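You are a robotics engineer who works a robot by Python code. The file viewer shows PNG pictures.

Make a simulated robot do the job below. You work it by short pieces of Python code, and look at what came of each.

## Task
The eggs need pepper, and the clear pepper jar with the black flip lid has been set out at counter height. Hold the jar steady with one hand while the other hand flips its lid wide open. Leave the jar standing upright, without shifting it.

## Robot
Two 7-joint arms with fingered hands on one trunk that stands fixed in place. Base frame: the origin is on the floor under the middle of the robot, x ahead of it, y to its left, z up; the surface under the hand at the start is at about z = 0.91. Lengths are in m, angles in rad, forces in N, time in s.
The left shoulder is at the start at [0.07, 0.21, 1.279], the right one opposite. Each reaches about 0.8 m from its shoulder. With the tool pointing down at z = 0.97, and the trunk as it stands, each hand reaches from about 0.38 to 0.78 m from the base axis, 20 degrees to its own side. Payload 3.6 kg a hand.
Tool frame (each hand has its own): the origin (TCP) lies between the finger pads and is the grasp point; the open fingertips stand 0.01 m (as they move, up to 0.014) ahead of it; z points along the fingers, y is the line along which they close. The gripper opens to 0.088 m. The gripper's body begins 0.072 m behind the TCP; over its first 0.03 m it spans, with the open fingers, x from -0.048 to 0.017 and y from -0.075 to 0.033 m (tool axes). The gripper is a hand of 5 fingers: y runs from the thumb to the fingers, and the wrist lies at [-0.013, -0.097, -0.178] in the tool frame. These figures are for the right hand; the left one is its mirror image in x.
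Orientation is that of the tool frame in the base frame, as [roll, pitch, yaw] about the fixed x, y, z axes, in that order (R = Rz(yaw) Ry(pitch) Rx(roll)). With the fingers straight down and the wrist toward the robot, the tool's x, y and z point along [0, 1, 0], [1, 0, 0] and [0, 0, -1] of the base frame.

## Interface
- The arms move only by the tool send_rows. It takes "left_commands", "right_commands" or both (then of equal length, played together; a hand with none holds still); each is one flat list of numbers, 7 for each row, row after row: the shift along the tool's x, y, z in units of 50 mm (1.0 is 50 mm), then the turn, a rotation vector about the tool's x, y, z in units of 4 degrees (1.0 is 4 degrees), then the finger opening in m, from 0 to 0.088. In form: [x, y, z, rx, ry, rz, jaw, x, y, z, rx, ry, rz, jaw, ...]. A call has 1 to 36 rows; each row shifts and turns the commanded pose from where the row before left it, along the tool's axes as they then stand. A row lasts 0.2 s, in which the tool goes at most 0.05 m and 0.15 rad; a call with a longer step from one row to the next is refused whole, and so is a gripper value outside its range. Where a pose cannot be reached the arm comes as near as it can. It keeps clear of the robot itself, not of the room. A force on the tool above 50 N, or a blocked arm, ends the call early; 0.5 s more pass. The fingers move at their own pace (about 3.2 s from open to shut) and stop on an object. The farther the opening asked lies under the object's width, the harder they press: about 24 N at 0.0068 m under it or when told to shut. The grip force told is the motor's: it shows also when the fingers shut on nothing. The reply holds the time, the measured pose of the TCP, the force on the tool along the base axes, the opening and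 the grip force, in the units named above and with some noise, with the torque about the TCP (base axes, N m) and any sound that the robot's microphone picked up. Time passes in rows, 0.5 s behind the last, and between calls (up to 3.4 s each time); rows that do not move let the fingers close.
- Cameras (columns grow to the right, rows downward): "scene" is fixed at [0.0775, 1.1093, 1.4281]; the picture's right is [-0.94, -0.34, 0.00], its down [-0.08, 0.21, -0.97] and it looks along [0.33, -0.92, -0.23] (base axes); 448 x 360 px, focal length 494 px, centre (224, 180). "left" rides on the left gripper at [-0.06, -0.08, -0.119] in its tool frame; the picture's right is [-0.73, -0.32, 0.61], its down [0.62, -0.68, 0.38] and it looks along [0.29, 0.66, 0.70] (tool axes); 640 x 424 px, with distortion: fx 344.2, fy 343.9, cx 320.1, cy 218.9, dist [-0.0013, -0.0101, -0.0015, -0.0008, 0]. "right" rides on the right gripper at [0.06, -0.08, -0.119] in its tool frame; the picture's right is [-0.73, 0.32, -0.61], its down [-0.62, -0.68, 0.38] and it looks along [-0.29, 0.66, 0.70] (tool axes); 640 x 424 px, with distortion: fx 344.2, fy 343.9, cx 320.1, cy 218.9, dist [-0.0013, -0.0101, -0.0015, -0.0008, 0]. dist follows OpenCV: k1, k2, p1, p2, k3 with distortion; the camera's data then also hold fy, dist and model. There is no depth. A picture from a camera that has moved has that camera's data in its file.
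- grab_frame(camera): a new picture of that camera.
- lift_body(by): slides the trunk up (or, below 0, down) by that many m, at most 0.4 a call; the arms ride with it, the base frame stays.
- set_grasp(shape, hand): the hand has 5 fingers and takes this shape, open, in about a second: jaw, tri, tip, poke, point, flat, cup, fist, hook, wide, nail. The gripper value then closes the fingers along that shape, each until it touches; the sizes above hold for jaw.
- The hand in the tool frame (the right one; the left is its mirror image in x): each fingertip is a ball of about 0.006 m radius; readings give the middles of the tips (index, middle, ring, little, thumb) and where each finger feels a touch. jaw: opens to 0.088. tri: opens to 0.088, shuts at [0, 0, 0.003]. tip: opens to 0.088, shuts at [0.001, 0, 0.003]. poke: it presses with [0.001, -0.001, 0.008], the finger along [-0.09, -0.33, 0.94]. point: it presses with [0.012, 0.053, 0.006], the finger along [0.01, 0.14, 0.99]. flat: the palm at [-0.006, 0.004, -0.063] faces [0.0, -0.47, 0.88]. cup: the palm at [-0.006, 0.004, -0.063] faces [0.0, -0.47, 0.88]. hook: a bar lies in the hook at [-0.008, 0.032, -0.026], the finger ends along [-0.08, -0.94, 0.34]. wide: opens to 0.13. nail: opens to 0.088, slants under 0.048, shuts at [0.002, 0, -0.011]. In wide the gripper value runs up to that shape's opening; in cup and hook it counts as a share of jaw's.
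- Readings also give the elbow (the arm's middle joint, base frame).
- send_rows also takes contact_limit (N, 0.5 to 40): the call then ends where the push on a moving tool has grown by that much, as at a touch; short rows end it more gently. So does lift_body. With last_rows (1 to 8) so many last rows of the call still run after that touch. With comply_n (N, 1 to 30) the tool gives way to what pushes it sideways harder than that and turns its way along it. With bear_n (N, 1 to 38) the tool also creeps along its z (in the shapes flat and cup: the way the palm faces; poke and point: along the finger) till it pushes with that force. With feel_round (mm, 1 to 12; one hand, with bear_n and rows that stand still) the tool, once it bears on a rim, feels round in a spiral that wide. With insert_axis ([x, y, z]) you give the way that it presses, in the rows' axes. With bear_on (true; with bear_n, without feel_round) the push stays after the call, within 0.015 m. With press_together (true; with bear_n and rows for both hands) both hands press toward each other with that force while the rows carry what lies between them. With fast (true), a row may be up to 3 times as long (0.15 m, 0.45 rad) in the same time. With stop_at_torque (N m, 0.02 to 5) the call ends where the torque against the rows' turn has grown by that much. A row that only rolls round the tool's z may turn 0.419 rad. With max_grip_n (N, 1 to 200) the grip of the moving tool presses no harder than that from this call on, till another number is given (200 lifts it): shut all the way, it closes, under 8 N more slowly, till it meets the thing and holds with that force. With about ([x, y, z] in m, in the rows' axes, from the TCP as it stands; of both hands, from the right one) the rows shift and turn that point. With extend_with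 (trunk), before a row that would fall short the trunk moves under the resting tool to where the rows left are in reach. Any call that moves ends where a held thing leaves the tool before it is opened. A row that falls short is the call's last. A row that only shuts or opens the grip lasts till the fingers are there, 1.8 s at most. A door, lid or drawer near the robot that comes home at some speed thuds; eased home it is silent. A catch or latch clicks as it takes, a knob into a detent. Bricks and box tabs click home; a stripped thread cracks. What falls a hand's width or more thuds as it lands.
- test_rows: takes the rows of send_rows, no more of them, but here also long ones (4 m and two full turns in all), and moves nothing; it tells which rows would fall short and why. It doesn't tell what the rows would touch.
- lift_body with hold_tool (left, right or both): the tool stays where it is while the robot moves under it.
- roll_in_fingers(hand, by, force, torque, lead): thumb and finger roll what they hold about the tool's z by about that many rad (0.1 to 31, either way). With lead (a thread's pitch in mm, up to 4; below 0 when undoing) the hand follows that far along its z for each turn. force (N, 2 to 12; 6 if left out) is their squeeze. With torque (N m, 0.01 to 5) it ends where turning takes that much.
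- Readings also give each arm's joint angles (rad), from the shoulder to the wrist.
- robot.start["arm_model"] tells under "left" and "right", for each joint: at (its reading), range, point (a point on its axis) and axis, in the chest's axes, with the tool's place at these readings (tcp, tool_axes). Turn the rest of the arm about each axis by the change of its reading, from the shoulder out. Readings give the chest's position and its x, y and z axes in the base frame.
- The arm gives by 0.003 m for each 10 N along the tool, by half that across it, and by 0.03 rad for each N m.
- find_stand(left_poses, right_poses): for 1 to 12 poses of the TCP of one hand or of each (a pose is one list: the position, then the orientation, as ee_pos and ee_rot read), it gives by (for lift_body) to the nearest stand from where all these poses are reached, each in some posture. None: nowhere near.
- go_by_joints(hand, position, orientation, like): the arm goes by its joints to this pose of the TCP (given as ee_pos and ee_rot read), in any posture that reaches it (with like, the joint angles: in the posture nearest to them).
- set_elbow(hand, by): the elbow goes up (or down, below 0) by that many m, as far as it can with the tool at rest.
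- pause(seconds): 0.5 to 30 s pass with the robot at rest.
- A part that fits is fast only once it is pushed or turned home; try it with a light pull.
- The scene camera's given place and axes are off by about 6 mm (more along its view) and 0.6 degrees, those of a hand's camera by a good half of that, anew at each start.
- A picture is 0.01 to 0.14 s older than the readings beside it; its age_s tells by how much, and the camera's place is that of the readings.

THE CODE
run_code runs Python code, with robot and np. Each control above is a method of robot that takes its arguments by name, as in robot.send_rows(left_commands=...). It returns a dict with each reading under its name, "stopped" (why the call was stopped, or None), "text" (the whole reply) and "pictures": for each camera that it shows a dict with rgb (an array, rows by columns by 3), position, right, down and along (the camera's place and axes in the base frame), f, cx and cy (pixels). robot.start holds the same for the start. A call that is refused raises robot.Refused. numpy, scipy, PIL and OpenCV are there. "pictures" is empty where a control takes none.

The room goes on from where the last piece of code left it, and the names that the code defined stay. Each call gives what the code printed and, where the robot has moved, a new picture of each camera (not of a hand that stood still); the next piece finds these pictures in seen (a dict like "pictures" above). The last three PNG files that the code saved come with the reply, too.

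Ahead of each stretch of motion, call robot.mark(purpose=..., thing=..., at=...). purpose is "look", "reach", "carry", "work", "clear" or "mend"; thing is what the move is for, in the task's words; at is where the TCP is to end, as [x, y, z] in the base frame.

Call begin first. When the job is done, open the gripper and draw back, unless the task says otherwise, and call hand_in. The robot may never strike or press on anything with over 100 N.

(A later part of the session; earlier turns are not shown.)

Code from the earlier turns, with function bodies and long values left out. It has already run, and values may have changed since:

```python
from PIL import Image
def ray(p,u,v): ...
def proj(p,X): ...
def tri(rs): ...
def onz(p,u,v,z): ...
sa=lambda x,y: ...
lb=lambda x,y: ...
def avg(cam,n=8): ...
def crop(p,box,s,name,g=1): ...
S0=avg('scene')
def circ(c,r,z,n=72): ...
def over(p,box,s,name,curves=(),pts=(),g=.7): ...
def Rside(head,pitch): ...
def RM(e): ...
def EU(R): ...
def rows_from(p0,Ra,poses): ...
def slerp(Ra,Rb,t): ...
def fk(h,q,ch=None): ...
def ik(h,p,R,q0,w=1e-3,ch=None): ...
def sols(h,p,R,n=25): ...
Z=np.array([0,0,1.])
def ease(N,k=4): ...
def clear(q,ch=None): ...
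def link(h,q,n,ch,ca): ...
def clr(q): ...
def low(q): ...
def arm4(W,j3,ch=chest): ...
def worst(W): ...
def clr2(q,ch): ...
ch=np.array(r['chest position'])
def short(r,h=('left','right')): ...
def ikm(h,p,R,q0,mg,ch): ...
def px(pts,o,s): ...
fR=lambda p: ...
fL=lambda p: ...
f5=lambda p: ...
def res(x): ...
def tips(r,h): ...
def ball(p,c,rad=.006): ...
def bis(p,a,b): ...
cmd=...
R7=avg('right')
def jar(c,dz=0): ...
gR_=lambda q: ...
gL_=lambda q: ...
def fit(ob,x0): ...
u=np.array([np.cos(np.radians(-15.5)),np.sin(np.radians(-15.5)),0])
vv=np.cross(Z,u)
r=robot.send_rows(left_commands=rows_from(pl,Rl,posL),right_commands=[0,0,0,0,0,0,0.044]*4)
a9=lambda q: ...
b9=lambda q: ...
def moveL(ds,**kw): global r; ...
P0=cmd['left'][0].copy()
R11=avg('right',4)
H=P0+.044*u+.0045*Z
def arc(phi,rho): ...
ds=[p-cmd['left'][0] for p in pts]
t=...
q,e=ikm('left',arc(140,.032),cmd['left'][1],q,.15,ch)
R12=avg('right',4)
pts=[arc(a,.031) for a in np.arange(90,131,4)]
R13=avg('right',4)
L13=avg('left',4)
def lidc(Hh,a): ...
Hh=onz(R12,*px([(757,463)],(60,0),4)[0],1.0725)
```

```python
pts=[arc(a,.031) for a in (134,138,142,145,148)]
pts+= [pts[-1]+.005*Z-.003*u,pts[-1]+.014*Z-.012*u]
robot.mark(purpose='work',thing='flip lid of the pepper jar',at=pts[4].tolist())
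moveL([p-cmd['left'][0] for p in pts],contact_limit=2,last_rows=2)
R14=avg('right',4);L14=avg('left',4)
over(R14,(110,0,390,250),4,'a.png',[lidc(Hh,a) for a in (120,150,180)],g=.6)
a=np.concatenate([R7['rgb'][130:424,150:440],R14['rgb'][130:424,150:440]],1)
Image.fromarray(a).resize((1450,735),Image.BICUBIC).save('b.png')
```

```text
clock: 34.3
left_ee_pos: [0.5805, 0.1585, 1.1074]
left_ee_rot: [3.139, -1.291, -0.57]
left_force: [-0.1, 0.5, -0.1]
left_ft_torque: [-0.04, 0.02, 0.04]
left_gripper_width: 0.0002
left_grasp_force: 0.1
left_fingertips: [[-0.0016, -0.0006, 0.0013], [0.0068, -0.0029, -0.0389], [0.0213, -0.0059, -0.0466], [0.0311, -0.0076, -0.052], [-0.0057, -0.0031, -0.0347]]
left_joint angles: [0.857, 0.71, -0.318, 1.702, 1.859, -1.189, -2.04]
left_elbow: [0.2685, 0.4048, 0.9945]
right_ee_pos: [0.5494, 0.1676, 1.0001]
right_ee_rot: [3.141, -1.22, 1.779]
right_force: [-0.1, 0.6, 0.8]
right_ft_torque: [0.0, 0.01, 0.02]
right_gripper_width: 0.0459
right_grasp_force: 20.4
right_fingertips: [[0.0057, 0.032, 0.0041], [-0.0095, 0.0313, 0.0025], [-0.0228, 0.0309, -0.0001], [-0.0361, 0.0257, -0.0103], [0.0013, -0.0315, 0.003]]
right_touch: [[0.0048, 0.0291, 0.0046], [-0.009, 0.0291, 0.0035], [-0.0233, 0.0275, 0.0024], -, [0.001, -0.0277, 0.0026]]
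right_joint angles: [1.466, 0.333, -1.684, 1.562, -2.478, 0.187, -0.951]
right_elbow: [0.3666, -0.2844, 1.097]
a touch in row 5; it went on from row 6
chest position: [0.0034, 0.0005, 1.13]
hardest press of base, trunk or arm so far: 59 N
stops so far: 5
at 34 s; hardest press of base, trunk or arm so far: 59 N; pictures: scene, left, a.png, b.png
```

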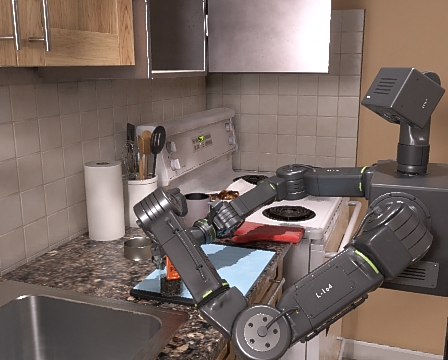

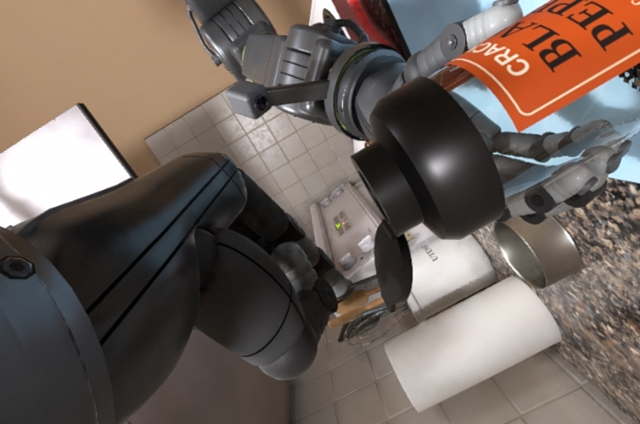

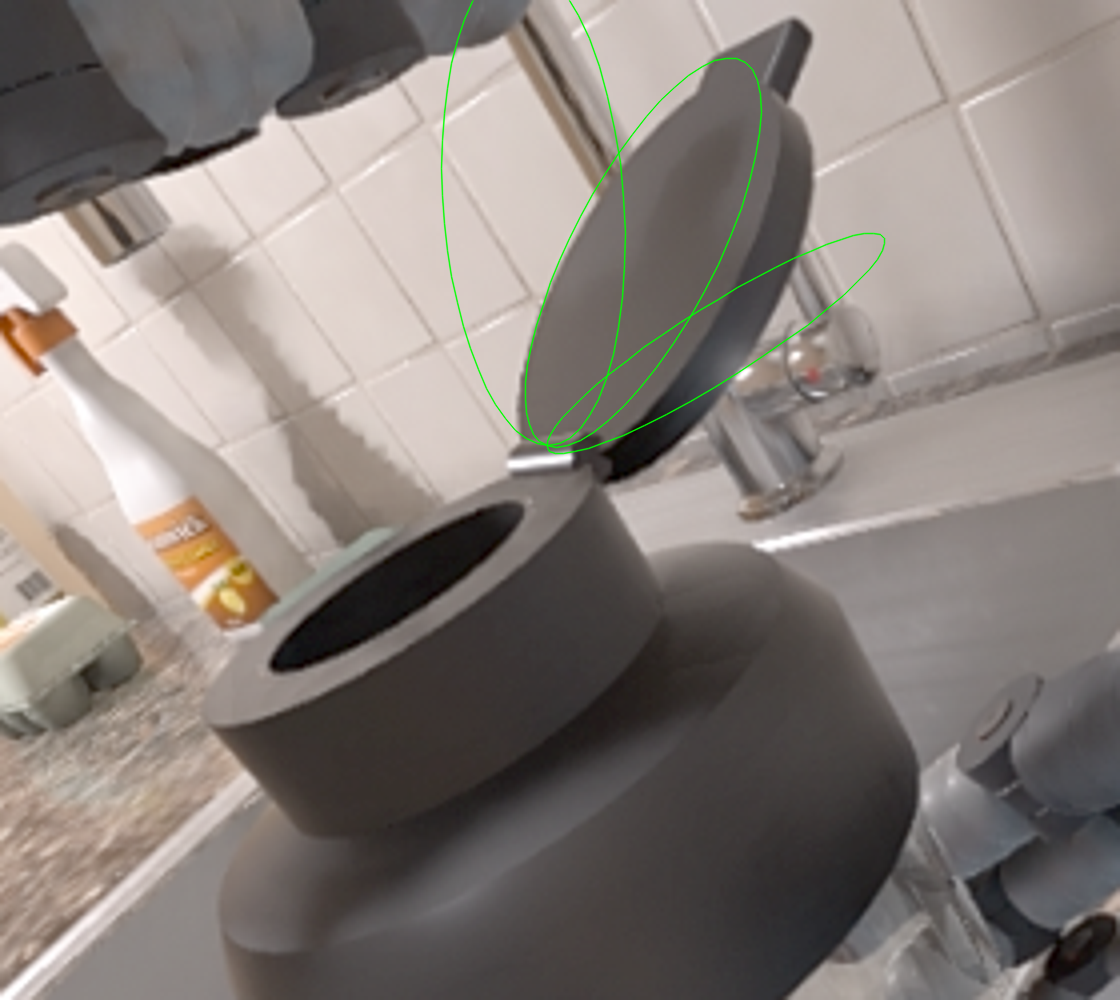

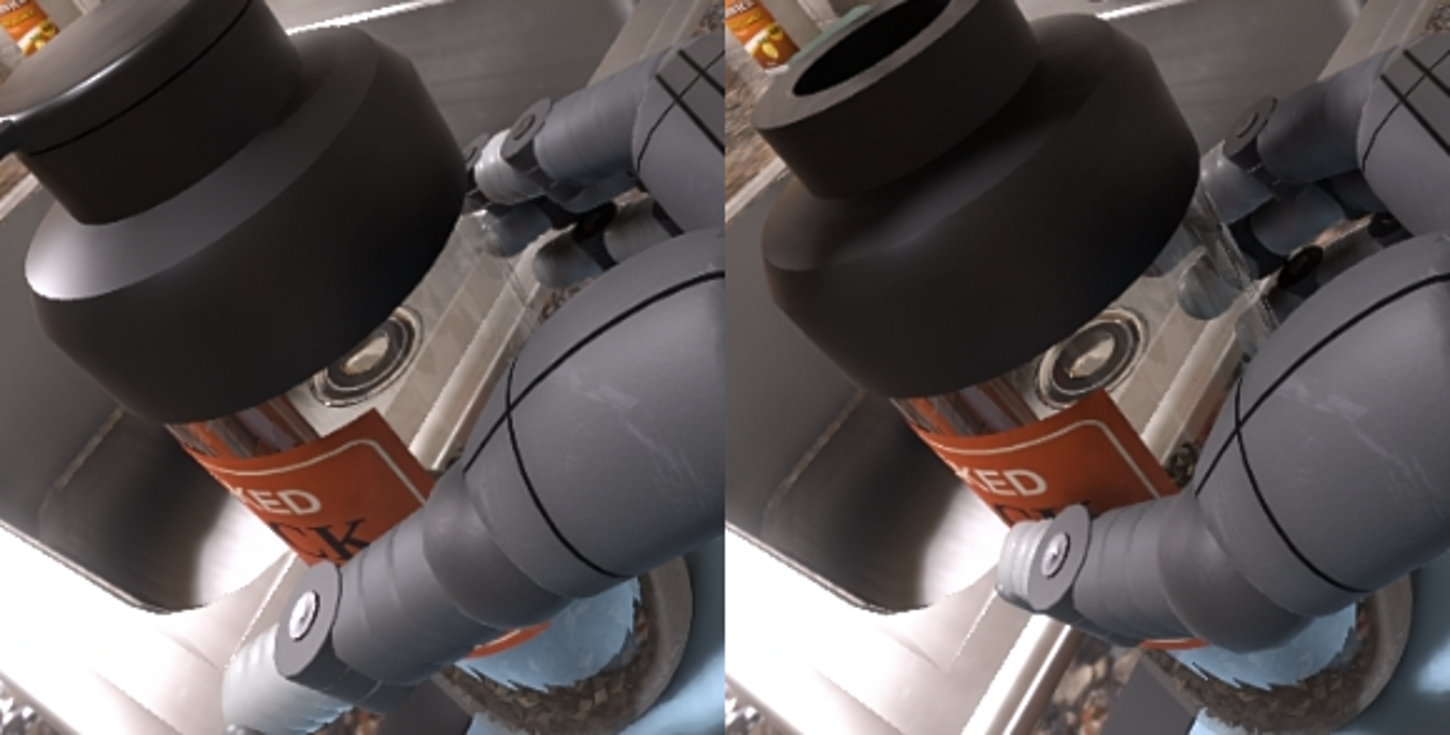

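```python
d=-.12*u+.04*Z+.05*vv;ts=ease(8,3)
robot.mark(purpose='clear',thing='pepper jar',at=(cmd['left'][0]+d).tolist())
ops=[.046,.052,.058,.064,.070,.076,.082,.088]
moveL([d*t for t in ts],right_commands=sum([[0,0,0,0,0,0,o] for o in ops],[]))
R15=avg('right',4)
a=np.concatenate([R7['rgb'][0:424,120:440],R15['rgb'][0:424,120:440]],1)
Image.fromarray(a).resize((1280,848),Image.BICUBIC).save('b.png')
q=np.array(r['right_joint angles']);p0,Ra=cmd['right'];dR=-.12*Ra[:,2]+.015*Z
for t in np.linspace(0,1,6):
    q,e=ikm('right',p0+dR*t,Ra,q,.35,ch);print(q.round(2),np.round(clr2(q,ch),3),fk('right',q,ch)[2][3],fk('right',q,ch)[2][5])
```

```text
clock: 36.6
left_ee_pos: [0.4794, 0.2382, 1.148]
left_ee_rot: [3.139, -1.291, -0.57]
left_force: [0.1, 0.4, -0.8]
left_ft_torque: [-0.02, 0.01, 0.02]
left_gripper_width: 0.0002
left_grasp_force: 0.0
left_fingertips: [[-0.0016, -0.0006, 0.0013], [0.0068, -0.0029, -0.0389], [0.0213, -0.0059, -0.0466], [0.0311, -0.0076, -0.052], [-0.0057, -0.0031, -0.0347]]
left_joint angles: [0.581, 1.056, 0.014, 1.951, 2.175, -1.206, -2.004]
left_elbow: [0.1781, 0.4767, 1.0187]
right_ee_pos: [0.5497, 0.1678, 1.0002]
right_ee_rot: [3.141, -1.22, 1.779]
right_force: [0.0, -0.6, -0.3]
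right_ft_torque: [-0.02, -0.05, 0.02]
right_gripper_width: 0.0881
right_grasp_force: 0.1
right_fingertips: [[0.0047, 0.0491, 0.0022], [-0.0095, 0.0499, 0.0043], [-0.0246, 0.0503, 0.0002], [-0.0363, 0.0466, -0.0163], [0.0001, -0.0506, 0.0011]]
right_joint angles: [1.47, 0.333, -1.688, 1.56, -2.475, 0.183, -0.951]
right_elbow: [0.3685, -0.2834, 1.099]
chest position: [0.003, 0.0009, 1.1297]
hardest press of base, trunk or arm so far: 59 N
stops so far: 5
[ 1.48  0.32 -1.7   1.55 -2.46  0.18 -0.95] [0.24  0.079] [ 0.3683 -0.2808  1.0994] [ 0.4898 -0.0188  1.0519]
[ 1.55  0.38 -1.75  1.58 -2.42  0.13 -0.94] [0.217 0.09 ] [ 0.3651 -0.2976  1.1179] [ 0.4945 -0.0409  1.0631]
[ 1.63  0.43 -1.82  1.61 -2.37  0.08 -0.92] [0.193 0.101] [ 0.3604 -0.3126  1.138 ] [ 0.4992 -0.0629  1.0743]
[ 1.71  0.47 -1.9   1.62 -2.34  0.01 -0.9 ] [0.169 0.112] [ 0.3541 -0.3254  1.1593] [ 0.5039 -0.085   1.0855]
[ 1.8   0.51 -1.99  1.63 -2.33 -0.06 -0.86] [0.146 0.122] [ 0.3465 -0.3359  1.1804] [ 0.5085 -0.1071  1.0968]
[ 1.88  0.53 -2.07  1.64 -2.32 -0.13 -0.81] [0.125 0.133] [ 0.3379 -0.3446  1.2001] [ 0.5132 -0.1291  1.108 ]
at 37 s; hardest press of base, trunk or arm so far: 59 N; pictures: scene, right, left, b.png
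```

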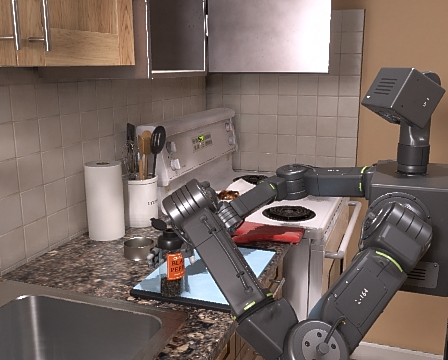

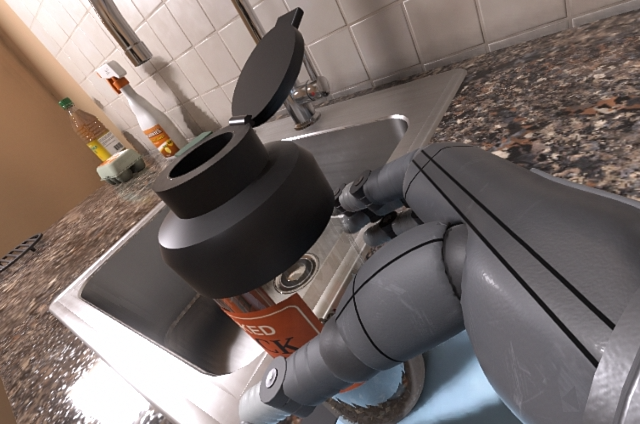

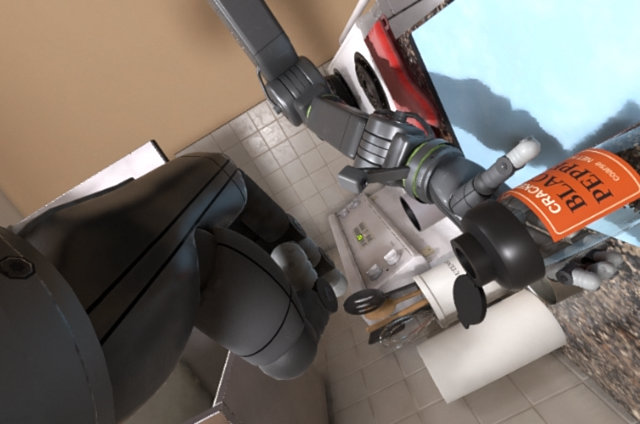

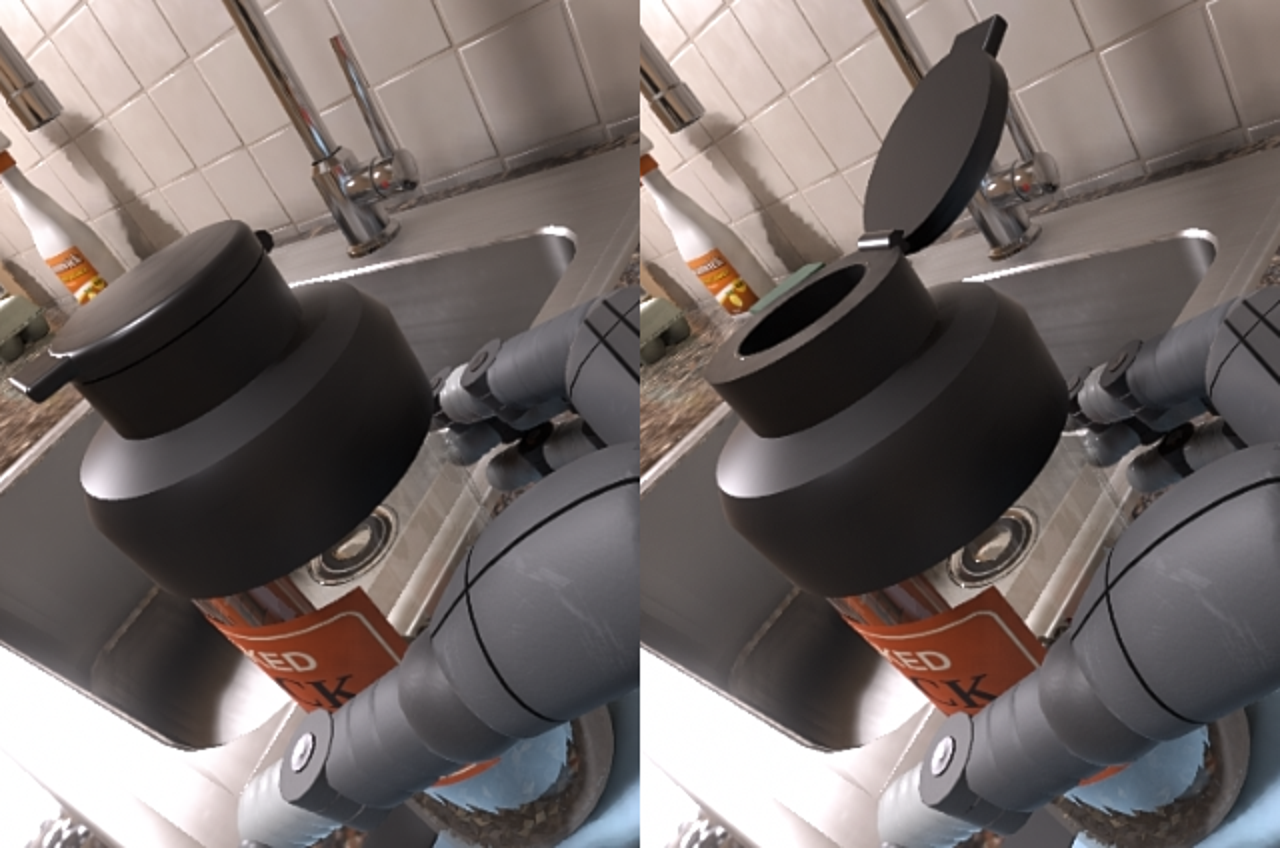

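```python
p0,Ra=cmd['right'];ts=ease(8,3)
posR=[(p0-.14*Ra[:,2]*t+np.array([-.035,0,.01])*t**3,Ra,.088) for t in ts]
q=np.array(r['right_joint angles']);mn=[]
for p,R,_ in posR:
    q,e=ikm('right',p,R,q,.35,ch);mn.append([*clr2(q,ch),q[5]])
print(np.min(mn,0))
rr=rows_from(p0,Ra,posR);t=robot.test_rows(right_commands=rr)['text'];print(t)
if t.startswith('every row') and np.min(mn,0)[:2].min()>.06:
    robot.mark(purpose='clear',thing='pepper jar',at=posR[-1][0].tolist())
    d=np.array([-.03,.03,.01])
    moveL([d*t for t in ts],right_commands=rr)
    r=robot.set_grasp(shape='jaw',hand='left');print(r['stopped'],r['left_gripper_width'],tips(r,'left'))
    S9=avg('scene')
    a=np.concatenate([S0['rgb'][0:330,70:350],S9['rgb'][0:330,70:350]],1)
    Image.fromarray(a).resize((1680,990),Image.BICUBIC).save('b.png')
```

```text
[ 0.1312  0.0809 -0.0515]
every row is in reach
right fingertips at the last pose, as now bent (base frame): [[0.59, 0.052, 1.062], [0.591, 0.05, 1.048], [0.593, 0.041, 1.035], [0.594, 0.022, 1.029], [0.494, 0.029, 1.057]]
clock: 38.6
left_ee_pos: [0.4493, 0.2684, 1.1576]
left_ee_rot: [3.139, -1.291, -0.572]
left_force: [-0.5, -0.3, -0.6]
left_ft_torque: [0.03, 0.0, 0.02]
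left_gripper_width: 0.0002
left_grasp_force: 0.0
left_fingertips: [[-0.0016, -0.0006, 0.0013], [0.0068, -0.0029, -0.0389], [0.0213, -0.0059, -0.0466], [0.0311, -0.0076, -0.052], [-0.0057, -0.0031, -0.0347]]
left_joint angles: [0.389, 1.164, 0.216, 1.97, 2.314, -1.227, -2.061]
left_elbow: [0.141, 0.4927, 1.0324]
right_ee_pos: [0.5425, 0.0382, 1.0581]
right_ee_rot: [3.141, -1.22, 1.777]
right_force: [-0.3, 0.4, 0.7]
right_ft_torque: [0.03, -0.03, 0.0]
right_gripper_width: 0.0881
right_grasp_force: 0.0
right_fingertips: [[0.0047, 0.0491, 0.0022], [-0.0095, 0.0499, 0.0043], [-0.0246, 0.0503, 0.0002], [-0.0366, 0.0461, -0.0152], [0.0001, -0.0506, 0.0011]]
right_joint angles: [1.852, 0.67, -2.011, 1.808, -2.304, -0.044, -0.906]
right_elbow: [0.321, -0.3802, 1.1901]
chest position: [0.0021, 0.0011, 1.13]
hardest press of base, trunk or arm so far: 59 N
stops so far: 5
None 0.081 [[0.4286 0.2297 1.1511]
 [0.4293 0.2255 1.1651]
 [0.4328 0.2279 1.1789]
 [0.427  0.2367 1.1965]
 [0.4769 0.308  1.1564]]
at 40 s; hardest press of base, trunk or arm so far: 59 N; pictures: scene, right, left, b.png
```

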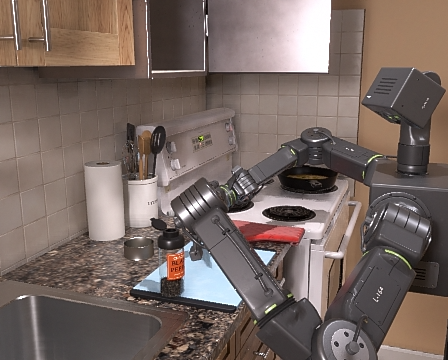

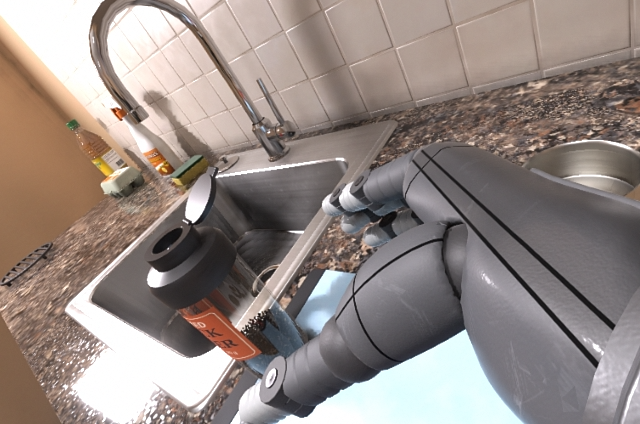

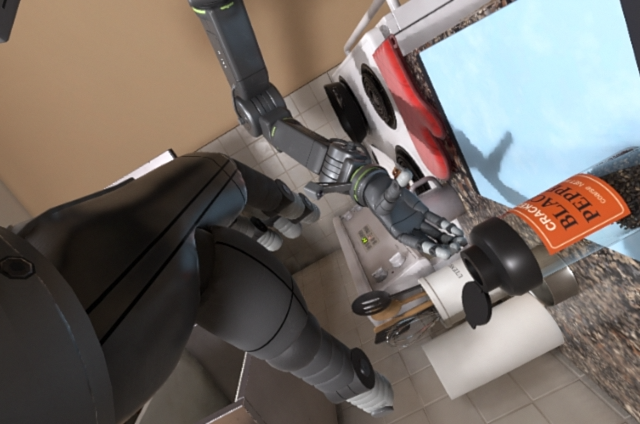

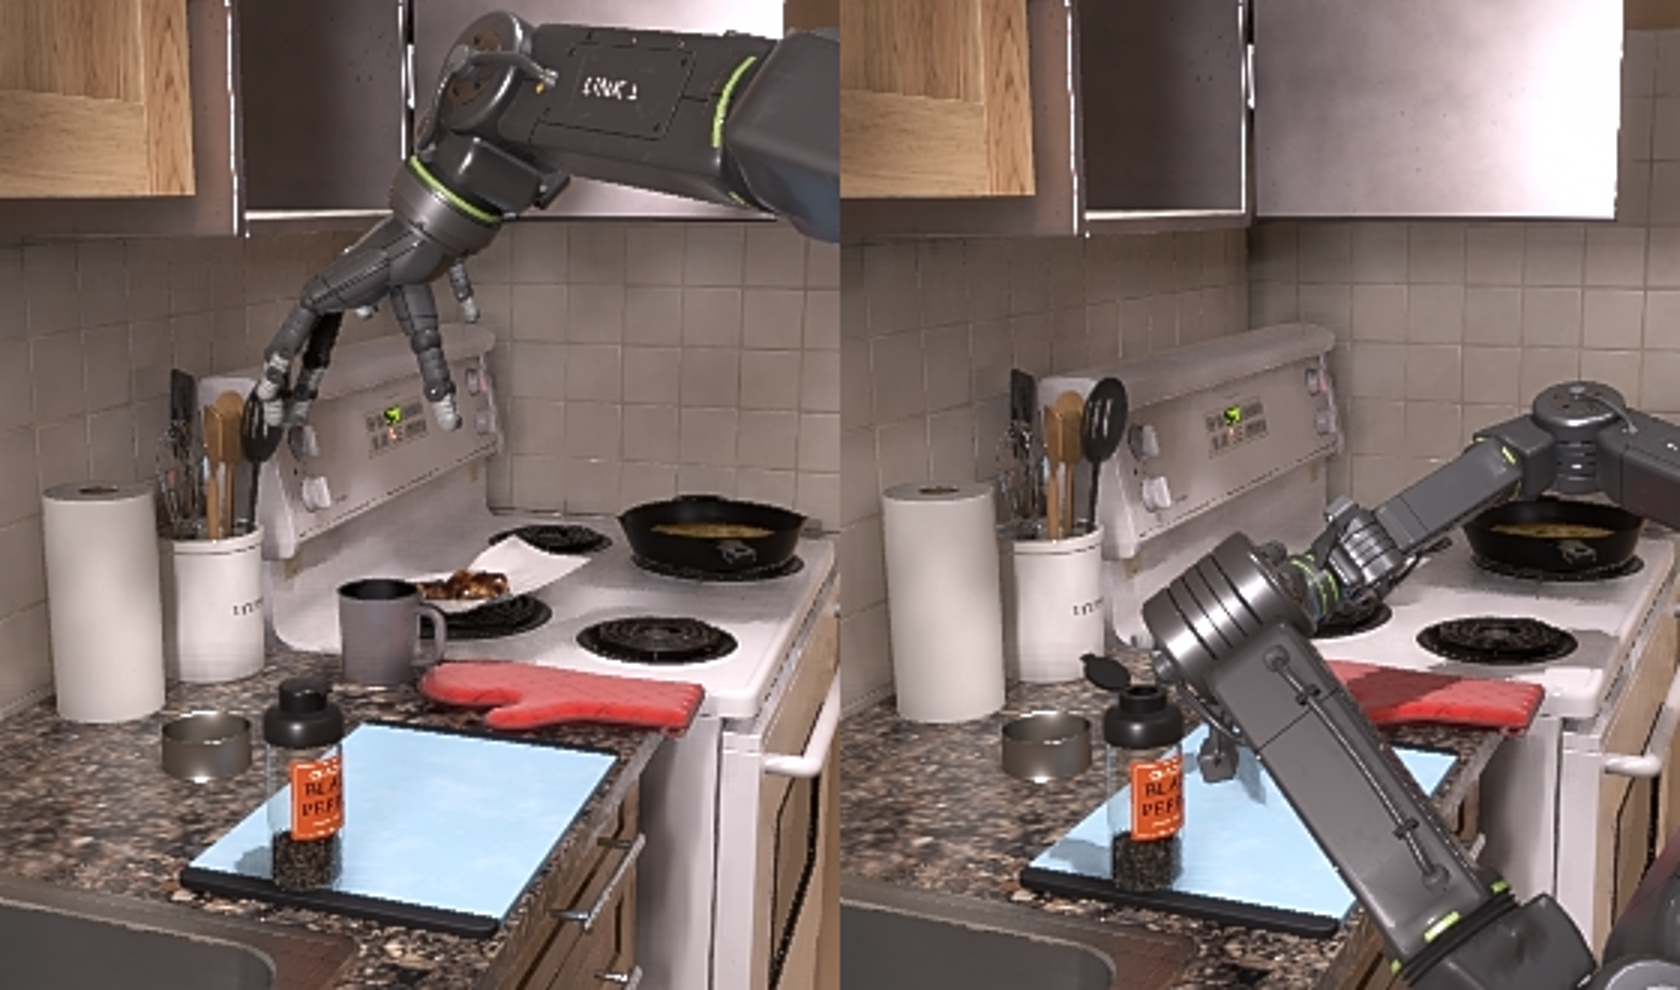

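Request:
hand_in()

```text
Handed in.
```

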